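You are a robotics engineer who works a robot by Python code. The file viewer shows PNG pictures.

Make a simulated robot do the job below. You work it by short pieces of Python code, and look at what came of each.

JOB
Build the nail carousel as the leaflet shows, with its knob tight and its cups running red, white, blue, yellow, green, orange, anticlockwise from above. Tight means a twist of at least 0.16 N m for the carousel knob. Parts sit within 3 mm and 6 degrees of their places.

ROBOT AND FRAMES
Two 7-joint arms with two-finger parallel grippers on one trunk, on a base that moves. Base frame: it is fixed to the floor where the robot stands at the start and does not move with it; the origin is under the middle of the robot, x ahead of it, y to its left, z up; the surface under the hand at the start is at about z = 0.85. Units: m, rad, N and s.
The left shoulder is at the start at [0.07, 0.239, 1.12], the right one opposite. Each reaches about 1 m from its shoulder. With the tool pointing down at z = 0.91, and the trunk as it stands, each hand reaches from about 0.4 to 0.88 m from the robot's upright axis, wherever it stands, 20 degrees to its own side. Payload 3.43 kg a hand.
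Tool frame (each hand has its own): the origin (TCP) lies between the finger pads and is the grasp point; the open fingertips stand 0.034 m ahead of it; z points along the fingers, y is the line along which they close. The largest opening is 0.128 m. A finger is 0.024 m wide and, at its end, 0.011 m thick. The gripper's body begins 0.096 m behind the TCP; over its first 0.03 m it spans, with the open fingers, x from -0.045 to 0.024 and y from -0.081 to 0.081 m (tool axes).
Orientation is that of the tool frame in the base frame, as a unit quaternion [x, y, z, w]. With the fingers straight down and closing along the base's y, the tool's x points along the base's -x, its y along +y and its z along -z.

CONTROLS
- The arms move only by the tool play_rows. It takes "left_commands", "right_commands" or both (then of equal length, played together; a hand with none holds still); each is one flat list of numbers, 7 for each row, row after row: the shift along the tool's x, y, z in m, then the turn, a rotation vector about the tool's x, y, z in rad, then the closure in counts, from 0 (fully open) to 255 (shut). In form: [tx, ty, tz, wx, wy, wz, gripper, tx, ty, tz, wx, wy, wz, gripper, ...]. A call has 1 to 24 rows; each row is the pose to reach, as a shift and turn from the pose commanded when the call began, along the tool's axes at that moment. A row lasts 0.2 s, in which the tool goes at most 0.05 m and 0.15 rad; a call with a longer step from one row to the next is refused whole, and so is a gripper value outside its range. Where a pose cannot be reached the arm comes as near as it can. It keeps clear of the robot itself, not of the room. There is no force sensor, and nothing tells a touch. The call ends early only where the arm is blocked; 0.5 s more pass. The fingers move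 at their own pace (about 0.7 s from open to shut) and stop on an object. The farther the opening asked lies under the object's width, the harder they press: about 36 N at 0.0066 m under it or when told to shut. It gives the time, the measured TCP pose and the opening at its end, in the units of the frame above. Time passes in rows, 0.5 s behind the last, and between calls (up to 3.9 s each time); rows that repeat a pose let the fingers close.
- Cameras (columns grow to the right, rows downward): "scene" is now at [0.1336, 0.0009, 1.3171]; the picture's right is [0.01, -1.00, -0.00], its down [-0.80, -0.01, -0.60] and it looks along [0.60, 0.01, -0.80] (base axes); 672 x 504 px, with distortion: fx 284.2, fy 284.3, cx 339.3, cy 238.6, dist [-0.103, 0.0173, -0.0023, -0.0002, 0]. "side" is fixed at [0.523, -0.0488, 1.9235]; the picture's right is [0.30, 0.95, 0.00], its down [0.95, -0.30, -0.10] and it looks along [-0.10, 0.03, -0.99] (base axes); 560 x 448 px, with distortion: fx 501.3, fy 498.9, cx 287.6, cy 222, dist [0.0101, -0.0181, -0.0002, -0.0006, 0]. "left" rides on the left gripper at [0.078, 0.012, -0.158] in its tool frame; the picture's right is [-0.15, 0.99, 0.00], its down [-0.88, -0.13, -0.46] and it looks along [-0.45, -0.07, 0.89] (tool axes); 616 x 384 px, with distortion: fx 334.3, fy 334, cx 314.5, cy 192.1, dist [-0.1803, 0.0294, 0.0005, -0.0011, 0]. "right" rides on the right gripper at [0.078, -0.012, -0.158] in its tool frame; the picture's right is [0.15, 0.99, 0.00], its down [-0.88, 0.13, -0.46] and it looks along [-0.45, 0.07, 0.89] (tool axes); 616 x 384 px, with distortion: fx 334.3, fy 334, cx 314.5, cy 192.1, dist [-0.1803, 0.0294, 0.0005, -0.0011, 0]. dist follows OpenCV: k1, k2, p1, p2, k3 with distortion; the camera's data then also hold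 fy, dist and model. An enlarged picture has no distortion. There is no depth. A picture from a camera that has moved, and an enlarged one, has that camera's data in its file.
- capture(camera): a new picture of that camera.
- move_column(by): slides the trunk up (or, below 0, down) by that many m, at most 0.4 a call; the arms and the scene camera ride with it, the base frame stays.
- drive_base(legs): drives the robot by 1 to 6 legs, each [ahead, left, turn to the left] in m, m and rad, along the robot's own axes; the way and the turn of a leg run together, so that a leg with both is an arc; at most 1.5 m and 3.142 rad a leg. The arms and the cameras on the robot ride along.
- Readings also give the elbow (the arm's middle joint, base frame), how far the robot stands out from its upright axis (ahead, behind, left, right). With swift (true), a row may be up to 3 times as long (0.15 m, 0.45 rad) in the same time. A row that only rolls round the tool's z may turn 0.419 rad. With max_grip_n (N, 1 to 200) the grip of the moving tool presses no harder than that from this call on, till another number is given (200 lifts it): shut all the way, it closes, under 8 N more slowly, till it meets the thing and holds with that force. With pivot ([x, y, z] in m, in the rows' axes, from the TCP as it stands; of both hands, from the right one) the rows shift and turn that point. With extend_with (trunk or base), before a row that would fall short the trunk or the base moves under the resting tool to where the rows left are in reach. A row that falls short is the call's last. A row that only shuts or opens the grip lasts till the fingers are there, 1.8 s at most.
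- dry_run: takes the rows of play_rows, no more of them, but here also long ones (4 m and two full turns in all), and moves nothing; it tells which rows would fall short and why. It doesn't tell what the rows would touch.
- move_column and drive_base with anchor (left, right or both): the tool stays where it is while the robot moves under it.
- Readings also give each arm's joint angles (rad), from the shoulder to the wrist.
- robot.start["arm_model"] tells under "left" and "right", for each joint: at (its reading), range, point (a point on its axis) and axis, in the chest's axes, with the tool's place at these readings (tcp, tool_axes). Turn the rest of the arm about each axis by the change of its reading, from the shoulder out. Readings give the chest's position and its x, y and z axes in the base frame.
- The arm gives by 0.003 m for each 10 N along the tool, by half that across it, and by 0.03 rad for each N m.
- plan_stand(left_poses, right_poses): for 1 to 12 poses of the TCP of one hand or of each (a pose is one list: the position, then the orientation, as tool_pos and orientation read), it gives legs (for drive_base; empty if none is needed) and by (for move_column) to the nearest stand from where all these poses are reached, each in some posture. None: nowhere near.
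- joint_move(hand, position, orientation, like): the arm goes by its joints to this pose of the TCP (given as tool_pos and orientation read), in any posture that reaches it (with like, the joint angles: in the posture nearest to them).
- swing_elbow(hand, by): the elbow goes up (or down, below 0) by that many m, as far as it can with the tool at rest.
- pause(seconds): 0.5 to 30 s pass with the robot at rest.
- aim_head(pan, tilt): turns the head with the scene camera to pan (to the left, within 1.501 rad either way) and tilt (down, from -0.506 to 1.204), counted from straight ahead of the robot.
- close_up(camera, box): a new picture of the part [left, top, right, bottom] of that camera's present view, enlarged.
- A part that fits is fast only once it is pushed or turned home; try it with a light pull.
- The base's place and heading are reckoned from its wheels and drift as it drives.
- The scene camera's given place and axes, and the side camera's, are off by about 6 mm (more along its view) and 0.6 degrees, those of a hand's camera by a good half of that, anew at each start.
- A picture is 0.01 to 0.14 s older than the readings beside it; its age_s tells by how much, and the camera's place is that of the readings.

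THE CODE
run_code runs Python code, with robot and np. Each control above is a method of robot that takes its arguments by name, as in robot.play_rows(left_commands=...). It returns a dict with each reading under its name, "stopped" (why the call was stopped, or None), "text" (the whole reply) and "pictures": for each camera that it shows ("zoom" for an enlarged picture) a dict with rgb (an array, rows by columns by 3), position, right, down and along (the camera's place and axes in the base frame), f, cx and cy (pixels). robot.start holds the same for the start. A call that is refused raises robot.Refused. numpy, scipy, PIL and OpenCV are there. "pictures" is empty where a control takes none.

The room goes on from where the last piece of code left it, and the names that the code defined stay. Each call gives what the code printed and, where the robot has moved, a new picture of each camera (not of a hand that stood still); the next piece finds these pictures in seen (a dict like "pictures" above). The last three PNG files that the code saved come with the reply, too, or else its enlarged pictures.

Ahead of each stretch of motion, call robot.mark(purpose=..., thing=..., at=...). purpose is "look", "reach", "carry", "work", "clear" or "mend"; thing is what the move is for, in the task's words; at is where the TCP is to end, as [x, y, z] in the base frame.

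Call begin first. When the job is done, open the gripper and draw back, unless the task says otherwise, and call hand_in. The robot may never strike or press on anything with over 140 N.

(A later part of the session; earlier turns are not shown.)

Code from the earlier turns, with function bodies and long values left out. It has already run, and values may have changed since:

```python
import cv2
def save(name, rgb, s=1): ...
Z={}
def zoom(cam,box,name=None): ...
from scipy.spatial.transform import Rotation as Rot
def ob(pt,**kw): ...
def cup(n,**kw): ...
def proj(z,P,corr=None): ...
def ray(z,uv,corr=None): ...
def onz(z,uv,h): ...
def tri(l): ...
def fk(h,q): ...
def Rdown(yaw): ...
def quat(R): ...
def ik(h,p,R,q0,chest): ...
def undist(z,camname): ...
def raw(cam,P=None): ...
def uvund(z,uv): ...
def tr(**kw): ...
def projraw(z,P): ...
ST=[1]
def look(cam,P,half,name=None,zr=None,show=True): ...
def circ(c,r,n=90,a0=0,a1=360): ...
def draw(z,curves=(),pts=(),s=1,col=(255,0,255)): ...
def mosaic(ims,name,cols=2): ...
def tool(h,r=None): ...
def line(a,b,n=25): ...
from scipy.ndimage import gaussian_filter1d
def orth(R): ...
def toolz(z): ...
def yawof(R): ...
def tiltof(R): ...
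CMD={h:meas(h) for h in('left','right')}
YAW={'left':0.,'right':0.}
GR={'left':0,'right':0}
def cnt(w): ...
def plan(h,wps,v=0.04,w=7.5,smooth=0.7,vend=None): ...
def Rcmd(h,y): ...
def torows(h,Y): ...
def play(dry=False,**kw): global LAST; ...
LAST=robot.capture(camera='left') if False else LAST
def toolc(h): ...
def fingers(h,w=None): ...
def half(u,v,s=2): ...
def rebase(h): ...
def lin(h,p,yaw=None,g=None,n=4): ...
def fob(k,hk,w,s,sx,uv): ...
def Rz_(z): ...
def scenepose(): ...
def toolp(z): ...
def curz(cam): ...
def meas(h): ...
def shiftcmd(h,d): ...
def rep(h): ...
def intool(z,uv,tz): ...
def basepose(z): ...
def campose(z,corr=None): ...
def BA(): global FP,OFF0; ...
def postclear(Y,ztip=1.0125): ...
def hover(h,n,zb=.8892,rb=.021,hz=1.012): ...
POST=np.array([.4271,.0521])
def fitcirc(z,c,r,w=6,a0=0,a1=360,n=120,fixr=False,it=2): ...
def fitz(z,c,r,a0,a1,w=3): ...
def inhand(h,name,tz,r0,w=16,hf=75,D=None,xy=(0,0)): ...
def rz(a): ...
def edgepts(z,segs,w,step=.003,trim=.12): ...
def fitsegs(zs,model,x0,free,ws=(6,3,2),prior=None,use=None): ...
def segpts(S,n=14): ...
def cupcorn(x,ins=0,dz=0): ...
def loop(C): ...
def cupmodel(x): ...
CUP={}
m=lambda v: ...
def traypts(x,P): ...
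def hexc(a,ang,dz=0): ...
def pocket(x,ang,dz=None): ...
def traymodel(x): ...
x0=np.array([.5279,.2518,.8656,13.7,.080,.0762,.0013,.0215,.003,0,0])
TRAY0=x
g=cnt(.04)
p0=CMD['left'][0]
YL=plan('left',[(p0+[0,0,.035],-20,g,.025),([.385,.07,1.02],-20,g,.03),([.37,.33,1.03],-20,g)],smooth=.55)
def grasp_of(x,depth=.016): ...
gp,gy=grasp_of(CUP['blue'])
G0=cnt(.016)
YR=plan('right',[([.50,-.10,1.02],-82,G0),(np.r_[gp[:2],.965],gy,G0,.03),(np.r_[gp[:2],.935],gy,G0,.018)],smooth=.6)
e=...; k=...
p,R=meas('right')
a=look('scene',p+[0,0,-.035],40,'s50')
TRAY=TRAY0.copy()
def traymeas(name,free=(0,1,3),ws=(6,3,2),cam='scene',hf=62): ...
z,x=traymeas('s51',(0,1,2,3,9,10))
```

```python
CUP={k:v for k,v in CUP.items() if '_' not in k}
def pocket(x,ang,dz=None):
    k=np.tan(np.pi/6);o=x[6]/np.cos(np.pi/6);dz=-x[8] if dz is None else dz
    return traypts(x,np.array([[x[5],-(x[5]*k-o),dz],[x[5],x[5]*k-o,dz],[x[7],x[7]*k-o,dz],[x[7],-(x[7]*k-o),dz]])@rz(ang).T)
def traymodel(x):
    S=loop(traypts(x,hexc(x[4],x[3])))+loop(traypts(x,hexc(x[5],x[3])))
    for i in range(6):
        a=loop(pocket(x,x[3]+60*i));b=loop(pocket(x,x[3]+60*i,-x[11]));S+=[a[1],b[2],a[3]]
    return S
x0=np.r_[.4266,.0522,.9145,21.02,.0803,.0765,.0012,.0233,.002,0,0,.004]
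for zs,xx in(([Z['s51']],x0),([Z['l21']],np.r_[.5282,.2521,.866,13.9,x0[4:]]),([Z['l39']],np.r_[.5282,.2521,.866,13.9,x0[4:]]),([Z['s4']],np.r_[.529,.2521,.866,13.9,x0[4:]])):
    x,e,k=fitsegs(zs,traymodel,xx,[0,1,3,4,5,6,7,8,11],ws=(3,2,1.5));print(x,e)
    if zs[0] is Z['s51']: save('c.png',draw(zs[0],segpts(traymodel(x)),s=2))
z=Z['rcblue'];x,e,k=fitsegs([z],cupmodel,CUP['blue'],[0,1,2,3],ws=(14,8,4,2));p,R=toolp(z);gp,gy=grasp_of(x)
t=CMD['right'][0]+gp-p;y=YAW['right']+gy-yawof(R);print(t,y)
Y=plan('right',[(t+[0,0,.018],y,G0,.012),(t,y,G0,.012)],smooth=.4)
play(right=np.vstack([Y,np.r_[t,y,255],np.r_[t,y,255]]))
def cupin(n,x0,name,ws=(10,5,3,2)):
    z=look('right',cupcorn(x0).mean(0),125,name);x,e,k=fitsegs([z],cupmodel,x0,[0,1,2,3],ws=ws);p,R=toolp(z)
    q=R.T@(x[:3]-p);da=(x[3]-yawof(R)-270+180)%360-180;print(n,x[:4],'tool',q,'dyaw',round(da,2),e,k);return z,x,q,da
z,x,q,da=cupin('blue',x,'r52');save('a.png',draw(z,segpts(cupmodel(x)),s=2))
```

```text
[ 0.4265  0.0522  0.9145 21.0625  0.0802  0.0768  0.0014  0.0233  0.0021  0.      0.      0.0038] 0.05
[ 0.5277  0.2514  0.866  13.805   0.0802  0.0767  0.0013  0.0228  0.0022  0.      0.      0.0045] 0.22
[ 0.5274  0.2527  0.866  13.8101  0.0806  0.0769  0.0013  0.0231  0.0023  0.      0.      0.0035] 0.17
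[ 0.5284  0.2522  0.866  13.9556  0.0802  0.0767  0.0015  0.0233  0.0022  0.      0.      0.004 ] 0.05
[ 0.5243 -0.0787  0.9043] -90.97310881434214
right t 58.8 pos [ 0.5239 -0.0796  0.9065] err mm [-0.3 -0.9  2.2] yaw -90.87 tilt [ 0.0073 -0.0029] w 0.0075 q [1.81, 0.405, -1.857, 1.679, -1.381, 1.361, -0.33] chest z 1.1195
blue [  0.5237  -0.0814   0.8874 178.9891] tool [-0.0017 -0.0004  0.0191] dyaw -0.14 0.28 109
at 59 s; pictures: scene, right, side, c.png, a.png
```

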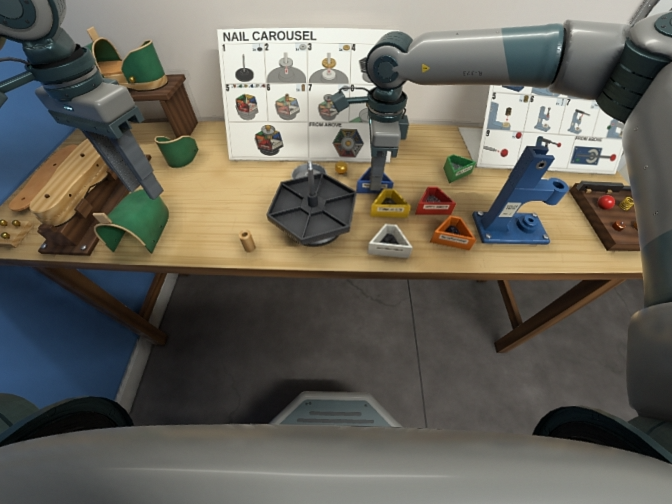

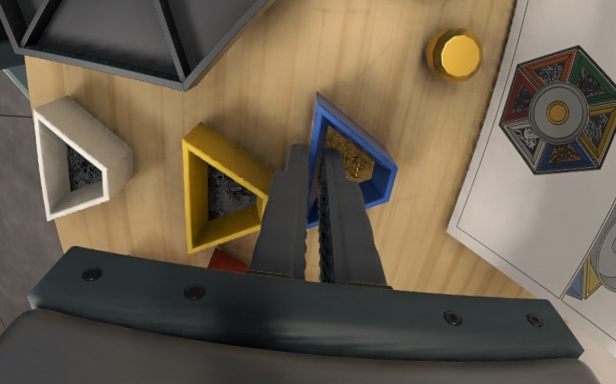

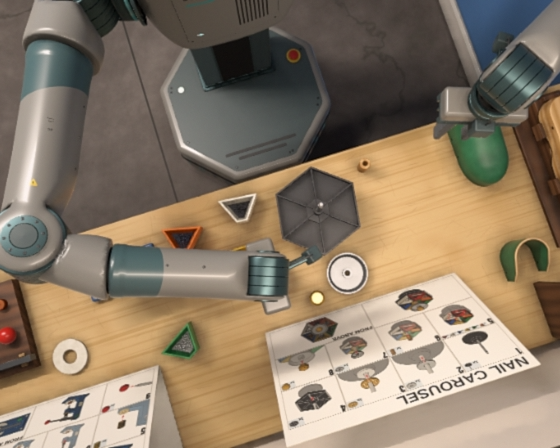

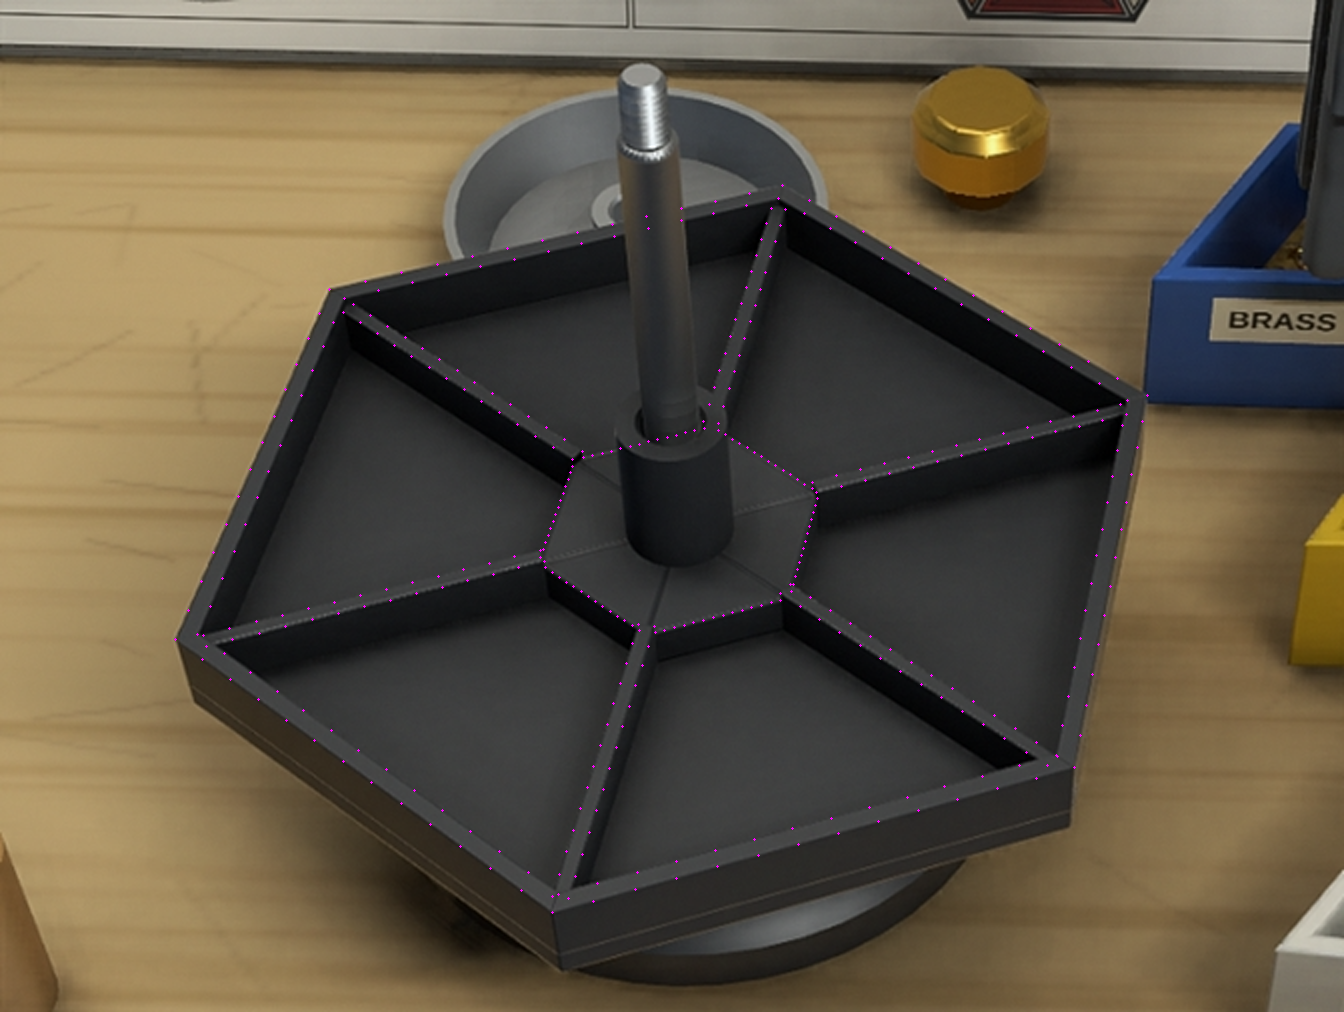

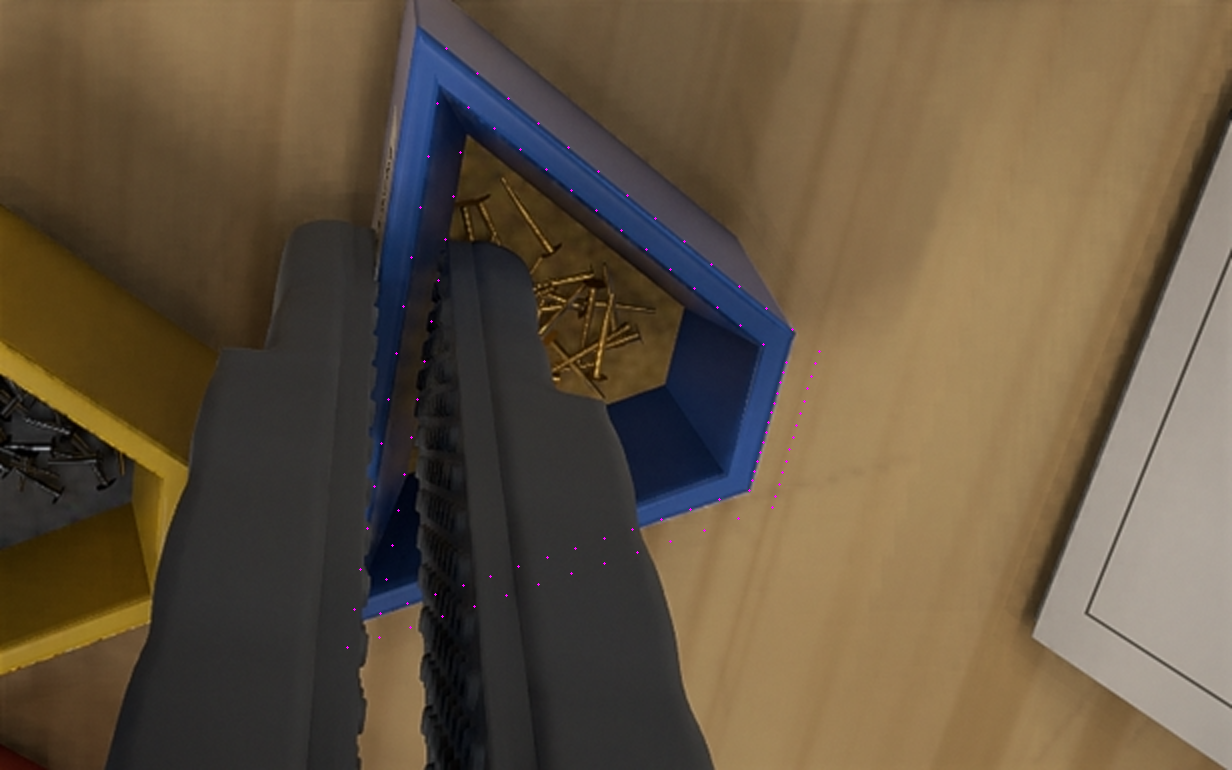

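```python
r=robot.capture(camera='right');print(r['text'])
x0=CUP['blue'].copy();x0[:3]=[.5203,-.0800,.8878]
z,x,q,da=cupin('blue',x0,'r53',ws=(6,4,2));save('a.png',draw(z,segpts(cupmodel(x)),s=2))
p,R=meas('right');z=look('right',p+R@[0.005,0,.025],52,'r54');save('b.png',draw(z,s=2))
a=look('scene',p+[0,0,-.025],40,'s54');save('c.png',draw(a,segpts(cupmodel(CUP['blue'])),s=2))
```

```text
taken
blue [  0.5201  -0.0793   0.8877 179.2446] tool [ 0.0004 -0.004   0.0187] dyaw 0.11 0.26 104
at 59 s; pictures: a.png, b.png, c.png
```

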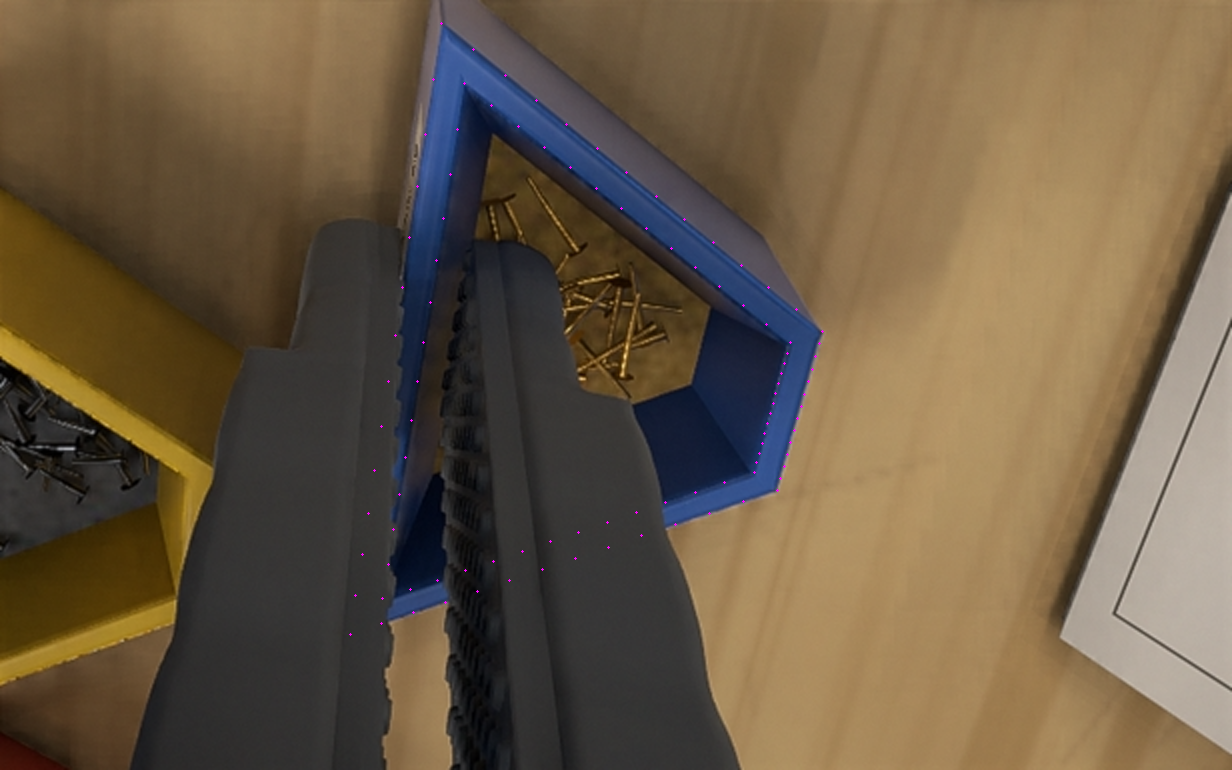

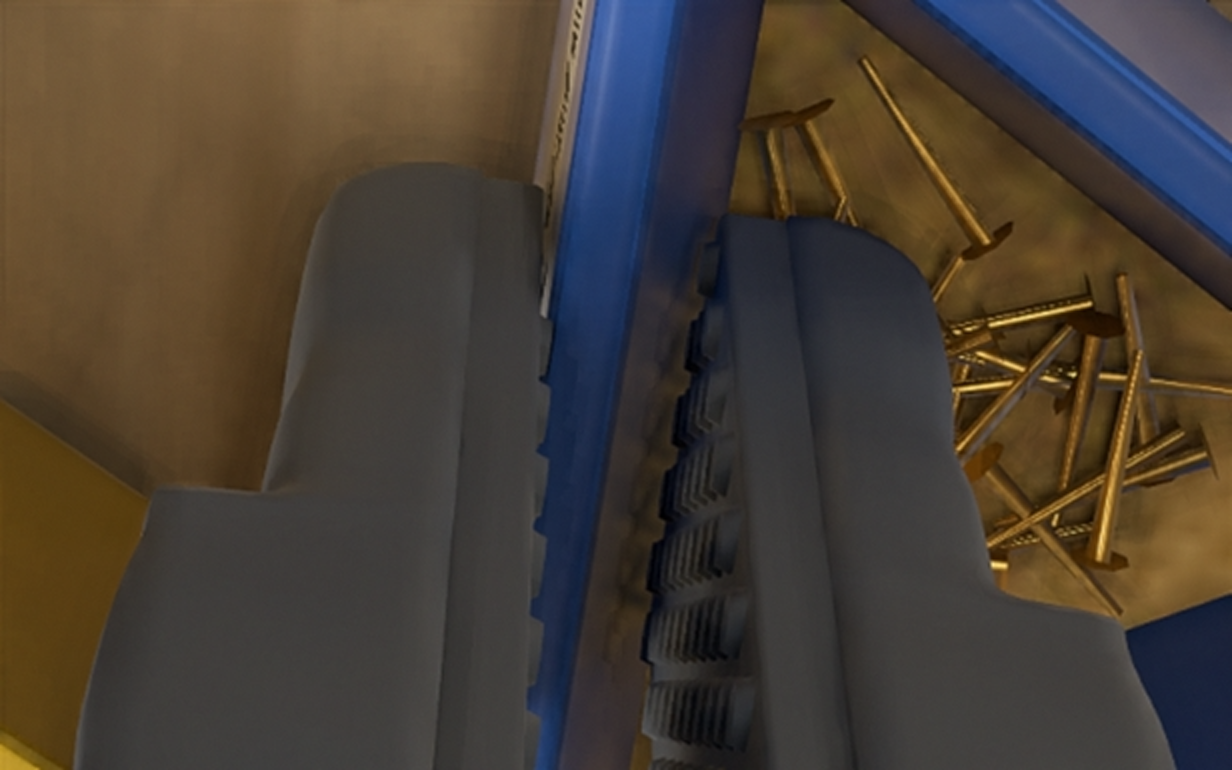

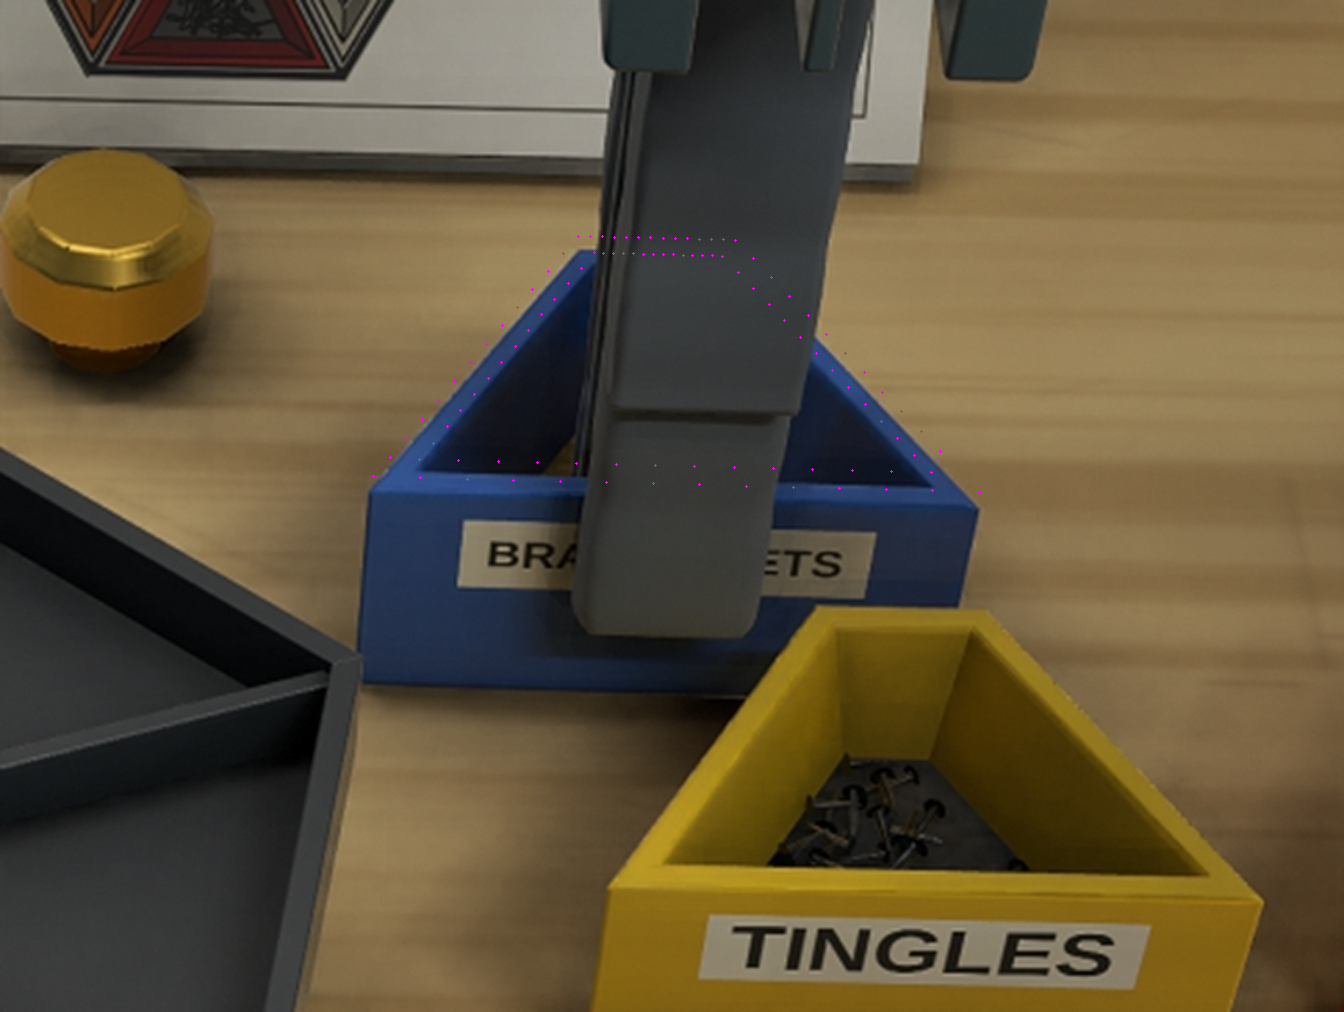

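```python
def cupP(x,ins=0,dz=0):
    k=np.tan(np.pi/6);W,D=.0821/2,.0517;W1=W-ins*(k+1/np.cos(np.pi/6));Wb=W1-(D-2*ins)*k
    return np.array([[-ins,-W1,dz],[-ins,W1,dz],[-D+ins,Wb,dz],[-D+ins,-Wb,dz]])@cupR(x).T+x[:3]
def cupR(x): return rz(x[3])@Rot.from_rotvec([x[4],x[5],0]).as_matrix()
FILL=[.009,.02]
def cup6(x,fill=None):
    fill=fill or FILL;T=cupP(x);B=cupP(x,0,-.036);I=cupP(x,.0036);F=cupP(x,fill[0],-fill[1])
    return loop(T)+loop(I)+loop(B)+loop(F)+[(T[i],B[i]) for i in range(4)]
xb=np.r_[.5231,-.0792,.8883,179.13,0,0]
z=Z['rcblue']
for d in(.018,.02,.022):
    print(d,[ ((onz(z,half(*uv),xb[2]-d)-xb[:3])@rz(xb[3]))[:2] for uv in[(489,131),(720,324),(700,409),(424,501)]])
z=Z['scblue'];xs=CUP['blue']
for d in(.018,.02,.022): print(d,[((onz(z,uv,xs[2]-d)-xs[:3])@rz(xs[3]))[:2] for uv in[(1645-1344,267),(1683-1344,268)]])
robot.mark(purpose="carry",thing="blue cup",at=[.36,.026,.956])
play(right=lin('right',CMD['right'][0]+[0,0,.022],n=3))
x0=np.r_[x[:4],0,0];x0[2]+=.022
z=look('right',cupP(x0).mean(0)-[0,0,.015],140,'r55');save('a.png',draw(z,segpts(cup6(x0)),s=2))
p,R=meas('right');a=look('scene',p+[0,0,-.025],40,'s55');save('b.png',draw(a,s=2))
```

```text
0.018 [array([-0.0094, -0.0248]), array([-0.0423, -0.0056]), array([-0.0424,  0.006 ]), array([-0.0096,  0.0243])]
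0.02 [array([-0.0096, -0.0243]), array([-0.0427, -0.0049]), array([-0.0428,  0.0067]), array([-0.0097,  0.0252])]
0.022 [array([-0.0097, -0.0239]), array([-0.0432, -0.0043]), array([-0.0433,  0.0074]), array([-0.0099,  0.0261])]
0.018 [array([-0.0414, -0.0058]), array([-0.0414,  0.0065])]
0.02 [array([-0.0438, -0.0055]), array([-0.0438,  0.0069])]
0.022 [array([-0.0462, -0.0052]), array([-0.0461,  0.0072])]
right t 59.9 pos [ 0.5233 -0.0805  0.9263] err mm [-1.  -1.7  0. ] yaw -90.76 tilt [ 0.0028 -0.0015] w 0.0074 q [1.838, 0.408, -1.848, 1.672, -1.347, 1.381, -0.346] chest z 1.1212
at 60 s; pictures: scene, right, side, a.png, b.png
```

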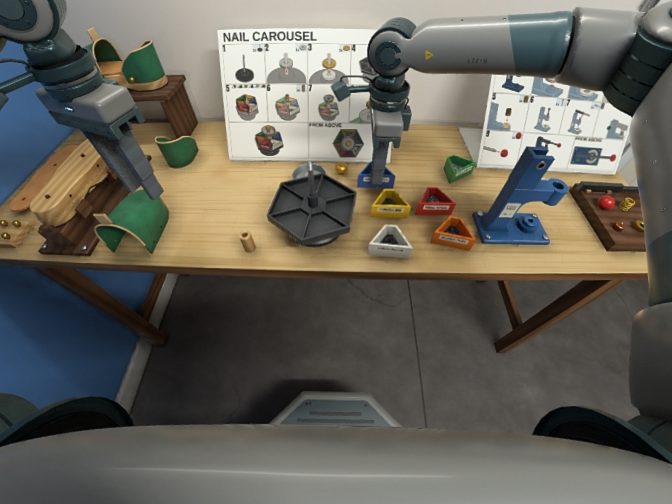

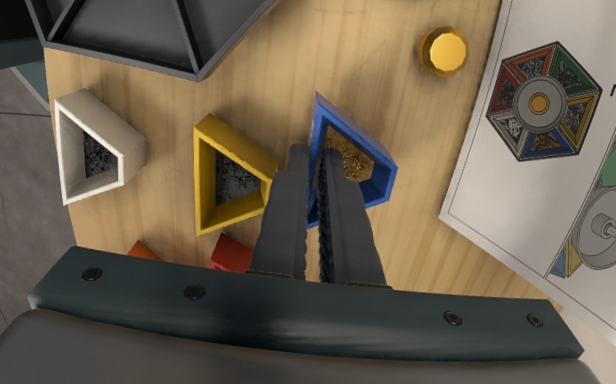

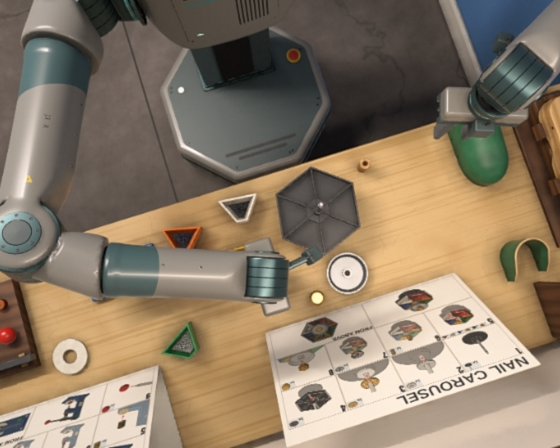

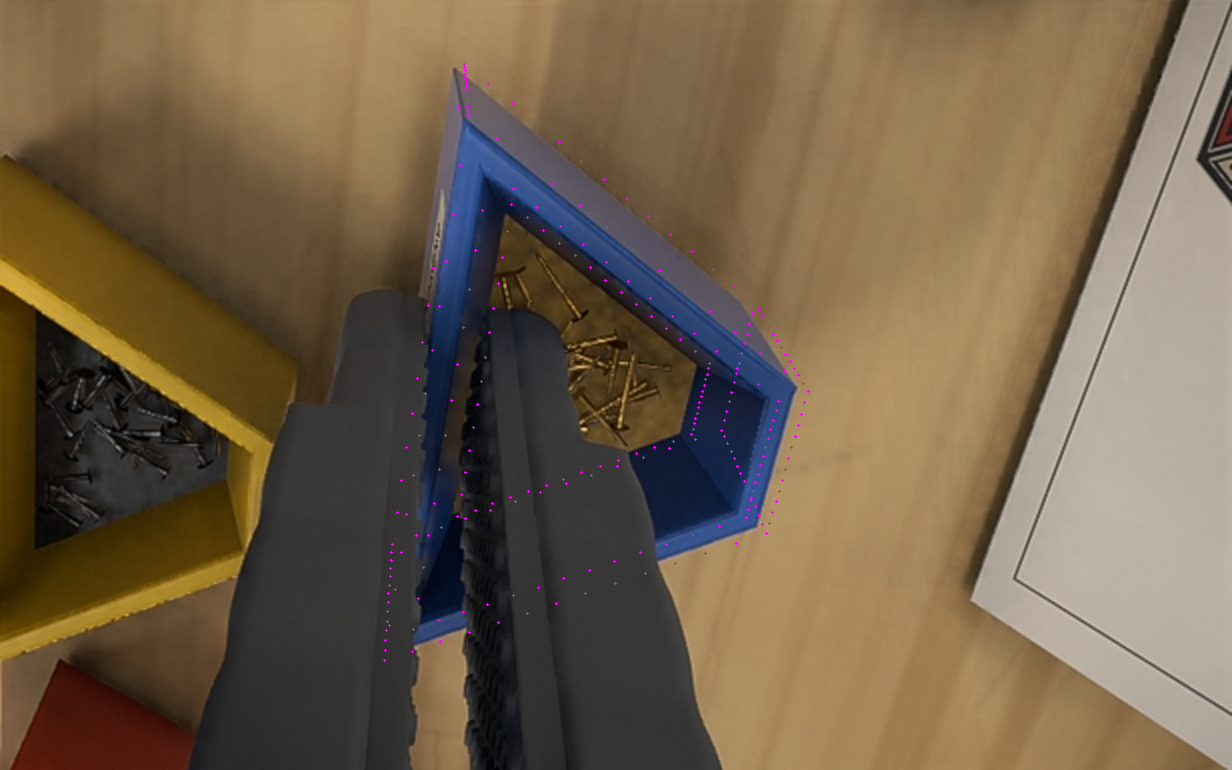

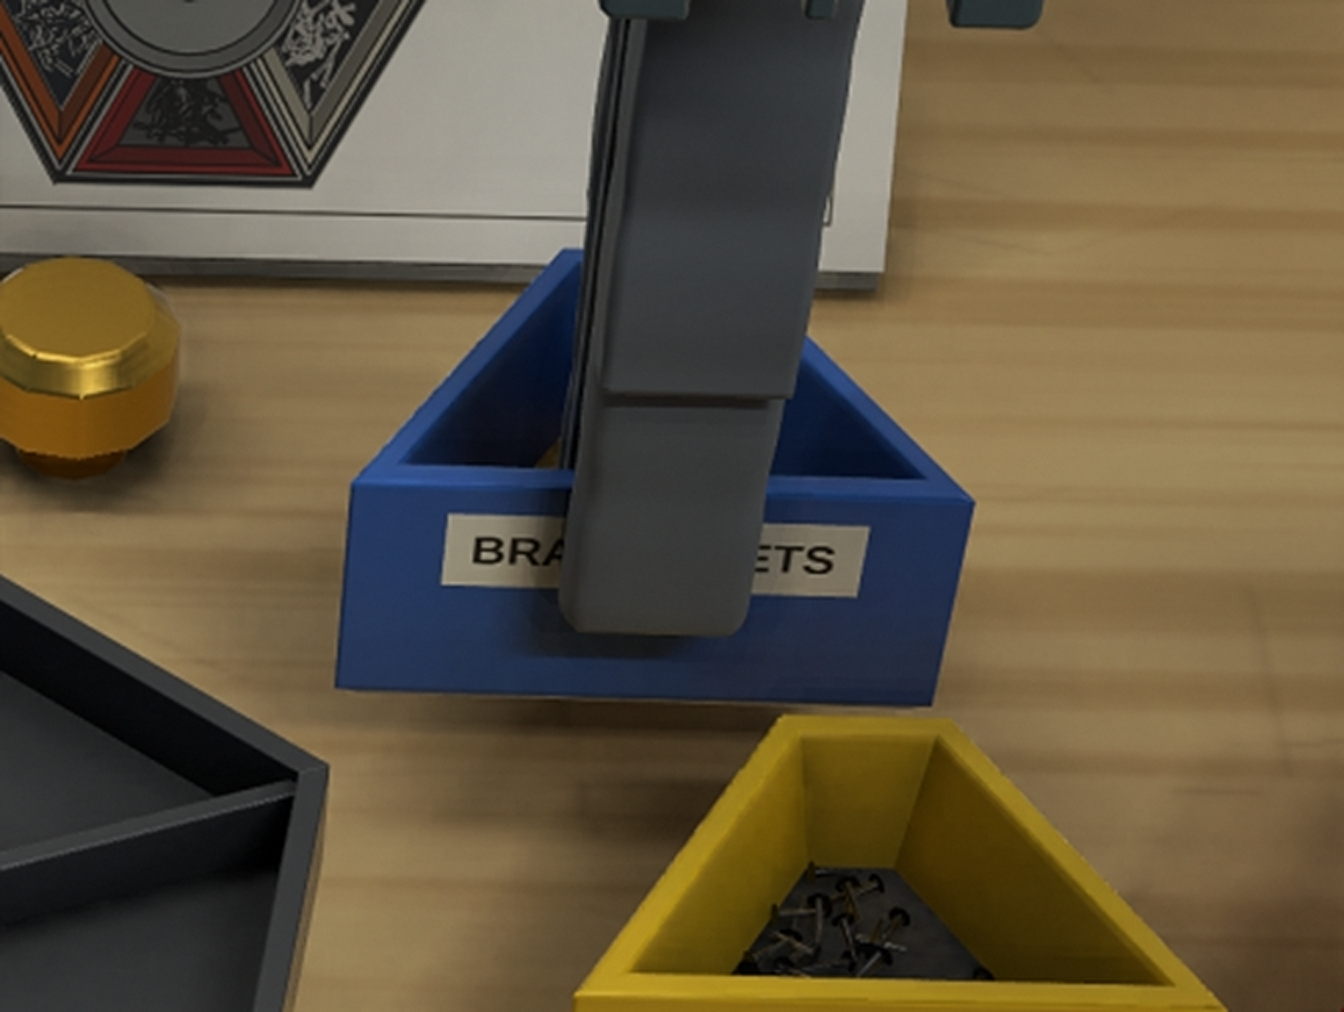

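```python
FILL=[.0094,.019]
def box(x,y,z): return np.array([[a,b,c] for a in x for b in y for c in z])
def handhulls(p,R,w):
    H=[]
    for s in(-1,1):
        H.append(box([-.0125,.0125],[s*w/2,s*(w/2+.012)],[-.096,.034]));H.append(box([-.0135,.0135],[s*w/2,s*(w/2+.018)],[-.096,-.002]))
    H.append(box([-.045,.026],[-.081,.081],[-.12,-.096]))
    return [p+h@R.T for h in H]
def setmask(z,hulls,d=3):
    m=np.zeros(z['rgb'].shape[:2],np.uint8);p,R=campose(z)
    for h in hulls:
        q=(h-p)@R
        if q[:,2].min()<.005: continue
        cv2.fillConvexPoly(m,cv2.convexHull(np.clip(proj(z,h),-2e4,2e4).round().astype(np.int32)),1)
    z['mask']=cv2.dilate(m,np.ones((2*d+1,2*d+1),np.uint8))
_edge=edgepts
def edgepts(z,segs,w,step=.002,trim=.1):
    e=_edge(z,segs,w,step,trim)
    if 'mask' in z and len(e): e=e[z['mask'][e[:,2].round().astype(int),e[:,1].round().astype(int)]==0]
    return e
def cuphull(x): return np.vstack([cupP(x),cupP(x,0,-.036)])
USE=[0,1,2,3,4,5,6,7,11,12,13,14,16,19]
def cupfit(z,x0,w,ws=(6,4,2),free=(0,1,2,3,4,5)):
    p,R=toolp(z);setmask(z,handhulls(p,R,w));x,e,k=fitsegs([z],cup6,x0,list(free),ws=ws,use=USE)
    q=R.T@(x[:3]-p);Rr=R.T@cupR(x);print('cup',x,'tool',q,'rel rot',Rot.from_matrix((Rdown(-90).T@rz(180)).T@Rr).as_rotvec(),e,k);return x,q,Rr
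def fromtool(T,q,Rr):
    p,R=T;Rc=R@Rr;h=np.degrees(np.arctan2(Rc[1,0],Rc[0,0]))%360;rv=Rot.from_matrix(rz(h).T@Rc).as_rotvec();return np.r_[p+R@q,h,rv[:2]]
cupfit(Z['rcblue'],xb,.016)
x,q,Rr=cupfit(Z['r53'],np.r_[.5201,-.0793,.8877,179.24,0,0],.0075)
x,q,Rr=cupfit(Z['r55'],fromtool(toolp(Z['r55']),q,Rr),.0075);HELD=(q,Rr)
save('a.png',draw(Z['r55'],segpts([cup6(x)[i] for i in USE]),s=2))
TRAY=np.r_[.4268,.0521,.9147,21.03,.0802,.0767,.0014,.0233,.0021,0,0,.0039]
RF=.0758
def cup_goal(T,slot,h):
    """cup pose with its bottom h above the pocket floor"""
    a=T[3]+60*round((slot-T[3])/60);return np.r_[traypts(T,[rz(a)@[RF,0,-.013+.036+h]])[0],a]
def tool_for(goal,q,Rr,yaw_hint):
    h0=np.degrees(np.arctan2((Rdown(0)@Rr)[1,0],(Rdown(0)@Rr)[0,0]));y=goal[3]-h0;y+=360*round((yaw_hint-y)/360)
    R=Rdown(y);cb=np.array([-.022,0,-.036]);return goal[:3]+rz(goal[3])@cb-R@(q+Rr@cb),y
def cupclear(Y,q,Rr):
    m=1
    for a,b in zip(Y[:-1],Y[1:]):
        for t in np.linspace(0,1,5):
            y=a+(b-a)*t;x=fromtool((y[:3],Rdown(y[3])),q,Rr);C=cupP(x,0,-.036)
            d=-cv2.pointPolygonTest((C[:,:2]*1e3).astype(np.float32),tuple(POST*1e3),True)/1e3-.005
            m=min(m,np.hypot(max(d,0),max(C[:,2].min()-1.0125,0)))
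    return round(m,4)
def pol(r,a,z): return np.r_[POST+r*np.array([np.cos(np.radians(a)),np.sin(np.radians(a))]),z]
t,y=tool_for(cup_goal(TRAY,201,.021),q,Rr,-69);print(t,y)
p0=CMD['right'][0]
Y=plan('right',[(p0+[-.005,0,.04],-90,255,.025),(pol(.125,250,1.0),-78,255,.03),(pol(.088,207,.997),y,255,.025),(t+[0,0,.008],y,255,.014),(t,y,255,.008)],smooth=.6);print(Y,cupclear(Y,q,Rr),postclear(Y))
```

```text
cup [  0.5231  -0.0792   0.8882 179.0702   0.0054   0.0032] tool [ 0.0011 -0.003   0.0488] rel rot [ 0.0064  0.0071 -0.0102] 0.23 238
cup [  0.5201  -0.0792   0.8876 179.1009   0.0094   0.0011] tool [ 0.0004 -0.004   0.0189] rel rot [ 0.0066 -0.0063 -0.0005] 0.23 173
cup [  0.5195  -0.08     0.908  179.3082   0.0052  -0.0293] tool [ 0.0005 -0.0038  0.0183] rel rot [ 0.0038 -0.0321  0.0012] 0.27 191
[0.3608 0.0263 0.9777] -69.0348746809027
[[  0.5227  -0.0787   0.9381 -90.6745 255.    ]
 [  0.5165  -0.0783   0.958  -89.8714 255.    ]
 [  0.4969  -0.0765   0.9712 -88.0193 255.    ]
 [  0.4691  -0.0738   0.9788 -85.5395 255.    ]
 [  0.4406  -0.0709   0.986  -83.0001 255.    ]
 [  0.4123  -0.0678   0.993  -80.4593 255.    ]
 [  0.3882  -0.0602   0.9982 -77.9074 255.    ]
 [  0.3739  -0.0421   0.999  -75.3296 255.    ]
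 [  0.3635  -0.0199   0.9982 -72.7469 255.    ]
 [  0.3547   0.0013   0.9968 -70.3751 255.    ]
 [  0.354    0.0164   0.9926 -69.1839 255.    ]
 [  0.3589   0.0241   0.9857 -69.0373 255.    ]
 [  0.3607   0.0262   0.9797 -69.0349 255.    ]
 [  0.3608   0.0263   0.9777 -69.0349 255.    ]] 0.0194 0.0481
at 60 s; pictures: a.png
```

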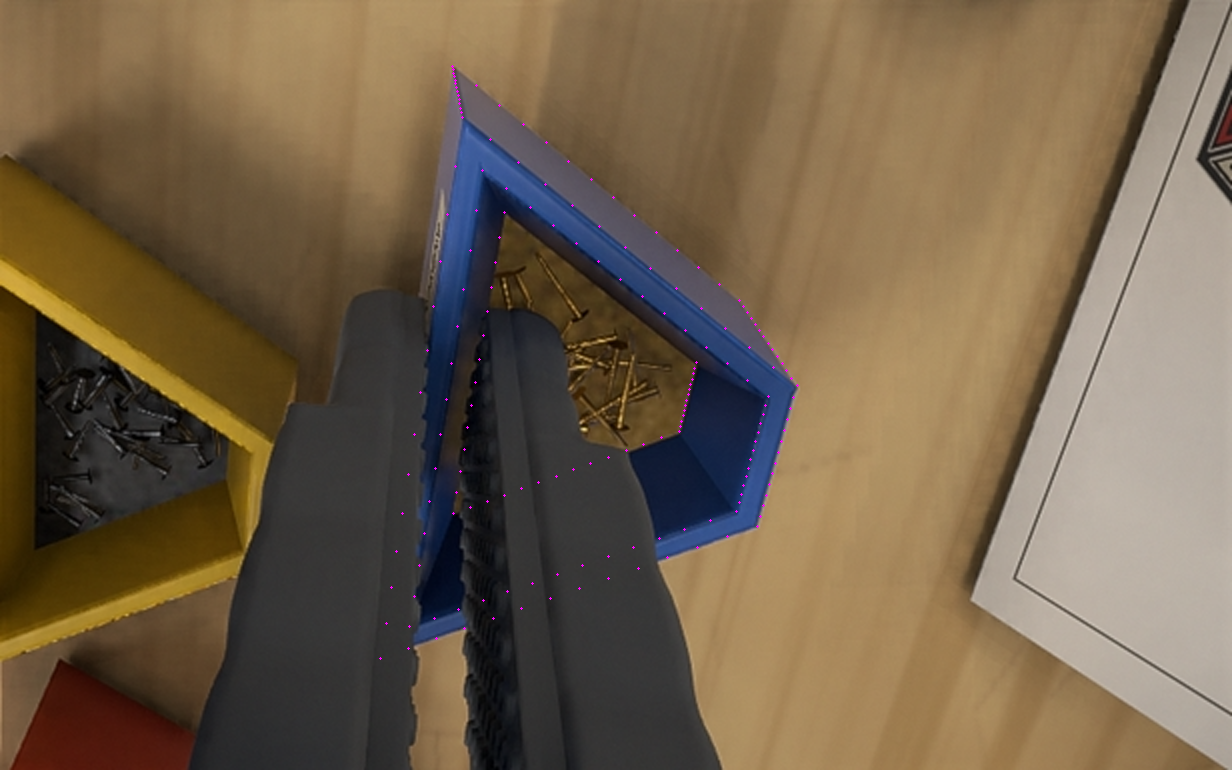

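```python
TIL={'left':0.,'right':0.}
def Rcmd(h,y,t=0.): return Rdown(y)@Rot.from_rotvec([t,0,0]).as_matrix()
def plan(h,wps,v=0.04,w=7.5,smooth=0.7,tilt=None):
    S=[np.r_[CMD[h][0],YAW[h],GR[h]]];T=[0]
    for wp in wps:
        s=np.r_[wp[0],wp[1],wp[2]];vv=wp[3] if len(wp)>3 else v
        T.append(T[-1]+max(np.linalg.norm(s[:3]-S[-1][:3])/vv,abs(s[3]-S[-1][3])/w,0.6));S.append(s)
    S=np.array(S);T=np.array(T);tt=np.arange(-3,T[-1]+3.001,0.05)
    X=np.stack([np.interp(tt,T,S[:,i]) for i in range(5)],1);X=gaussian_filter1d(X,smooth/0.05,axis=0,mode='nearest')
    t0,t1=-smooth,T[-1]+1.6*smooth;n=int(np.ceil(t1-t0));ts=np.linspace(t0,t1,n+1)[1:]
    Y=np.stack([np.interp(ts,tt,X[:,i]) for i in range(5)],1);Y[-1]=S[-1]
    tl=TIL[h] if tilt is None else tilt
    return np.c_[Y,TIL[h]+(tl-TIL[h])*np.clip(np.arange(1,n+1)/max(1,min(4,n//3)),0,1)]
def six(h,Y):
    Y=np.array(Y);return Y if Y.shape[1]==6 else np.c_[Y,np.full(len(Y),TIL[h])]
def torows(h,Y):
    p0,R0=CMD[h];rows=[];prev=np.zeros(3)
    for y in Y:
        rv=Rot.from_matrix(R0.T@Rcmd(h,y[3],y[5])).as_rotvec();a=np.linalg.norm(rv)
        if a>1e-6:
            alt=rv*(1-2*np.pi/a)
            if np.linalg.norm(alt-prev)<np.linalg.norm(rv-prev): rv=alt
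        prev=rv;rows+=list(R0.T@(y[:3]-p0))+list(rv)+[int(round(y[4]))]
    return [float(x) for x in rows]
def play(dry=False,**kw):
    global LAST
    Ys={h:six(h,kw.pop(h)) for h in('left','right') if h in kw};n=max(len(Y) for Y in Ys.values())
    Ys={h:np.vstack([Y]+[Y[-1:]]*(n-len(Y))) for h,Y in Ys.items()}
    if dry:
        idx=np.unique(np.linspace(0,n-1,min(n,24)).round().astype(int))
        t=robot.dry_run(**{h+'_commands':torows(h,Y[idx]) for h,Y in Ys.items()})['text'];print('dry',n,t);return t
    for i in range(0,n,24):
        r=robot.play_rows(**{h+'_commands':torows(h,Y[i:i+24]) for h,Y in Ys.items()},**kw);LAST=r;ST[0]+=1
        for h,Y in Ys.items():
            y=Y[i:i+24][-1];CMD[h]=(y[:3].copy(),Rcmd(h,y[3],y[5]));YAW[h]=y[3];GR[h]=y[4];TIL[h]=y[5]
        if r['stopped']: print('STOPPED',r['text']);raise RuntimeError('stopped')
    for h in Ys: rep(h)
    return r
def sag(Rr): return float(np.arctan2(Rr[1,2],-Rr[2,2]))
def tool_for(goal,q,Rr,yaw_hint):
    tl=-sag(Rr);M=Rcmd('',0,tl)@Rr;h0=np.degrees(np.arctan2(M[1,0],M[0,0]));y=goal[3]-h0;y+=360*round((yaw_hint-y)/360)
    R=Rcmd('',y,tl);cb=np.array([-.022,0,-.036]);return goal[:3]+rz(goal[3])@cb-R@(q+Rr@cb),y,tl
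t,y,tl=tool_for(cup_goal(TRAY,201,.021),q,Rr,-69);print(t,y,tl,fromtool((t,Rcmd('',y,tl)),q,Rr))
assert abs(fromtool((t,Rcmd('',y,tl)),q,Rr)[5])<.003
Y=plan('right',[(p0+[-.005,0,.04],-90,255,.025),(pol(.125,250,1.0),-78,255,.03),(pol(.088,207,.997),y,255,.025),(t+[0,0,.008],y,255,.014),(t,y,255,.008)],smooth=.6,tilt=tl)
assert cupclear(Y,q,Rr)>.012
play(right=Y)
PLACED={}
def posthull(): return [np.vstack([circ(np.r_[POST,.91],.0105,12),circ(np.r_[POST,.938],.0105,12)]),np.vstack([circ(np.r_[POST,.93],.0055,12),circ(np.r_[POST,1.013],.0055,12)])]
def align(n,slot,show=True):
    global HELD
    w=LAST['right_grip_width'];T=meas('right');x0=fromtool(T,*HELD)
    z=look('right',cupP(x0).mean(0)-[0,0,.015],140,'r'+n);x,q,Rr=cupfit(z,x0,w,ws=(8,4,2));HELD=(q,Rr)
    occ=handhulls(*T,w)+[cuphull(x)]+posthull()+[cuphull(c) for c in PLACED.values()]
    s=look('scene',TRAY[:3],62,'s'+n);setmask(s,occ+[box([-.03,.11],[-.09,.09],[-.3,-.1])@T[1].T+T[0]],5);ts,e,k=fitsegs([s],traymodel,TRAY,[0,1,3,9,10],ws=(8,4,2));print('tray scene',ts[:4],ts[9:11],e,k)
    zt=look('right',(cupP(x0).mean(0)+TRAY[:3])/2-[0,0,.02],215,'rt'+n);setmask(zt,occ,4);t0=ts.copy();t0[:2]=TRAY[:2]
    t,e,k=fitsegs([zt],traymodel,t0,[0,1,2,3],ws=(8,5,3,2));print('tray hand ',t[:4],e,k)
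    g=cup_goal(t,slot,0);cb=np.array([-.022,0,-.036]);d=g[:3]+rz(g[3])@cb-(x[:3]+cupR(x)@cb);dy=(g[3]-x[3]+180)%360-180
    print('to go mm',(d*1e3).round(2),'radial/lateral',(d@rz(g[3])*1e3).round(2)[:2],'dyaw',round(dy,2),'cup tilt',x[4:6])
    if show:
        save('a.png',draw(zt,segpts(traymodel(t))+segpts([cup6(x)[i] for i in USE],8),s=2));save('b.png',draw(s,segpts(traymodel(ts)),s=1))
    return d,dy,x,t,ts
d,dy,x,t,ts=align('56',201)
```

```text
[0.3592 0.0257 0.9771] -69.03484119907637 -0.03212492365136798 [  0.356    0.025    0.9587 201.03     0.0038  -0.    ]
right t 63.1 pos [0.3599 0.0266 0.9777] err mm [0.7 0.8 0.5] yaw -68.82 tilt [0.031  0.0083] w 0.0074 q [1.963, 0.237, -1.723, 2.037, -1.285, 1.353, -0.195] chest z 1.1195
cup [  0.3566   0.0258   0.96   201.2757   0.0037   0.0006] tool [ 0.0005 -0.0039  0.0176] rel rot [ 0.0002 -0.0313  0.0018] 0.25 186
tray scene [ 0.4261  0.0521  0.9147 21.0306] [-0.0027  0.0084] 0.14 225
tray hand  [ 0.4267  0.0525  0.915  20.9747] 0.25 600
to go mm [ -0.54  -0.35 -21.34] radial/lateral [0.63 0.14] dyaw -0.3 cup tilt [0.0037 0.0006]
at 63 s; pictures: scene, right, side, a.png, b.png
```

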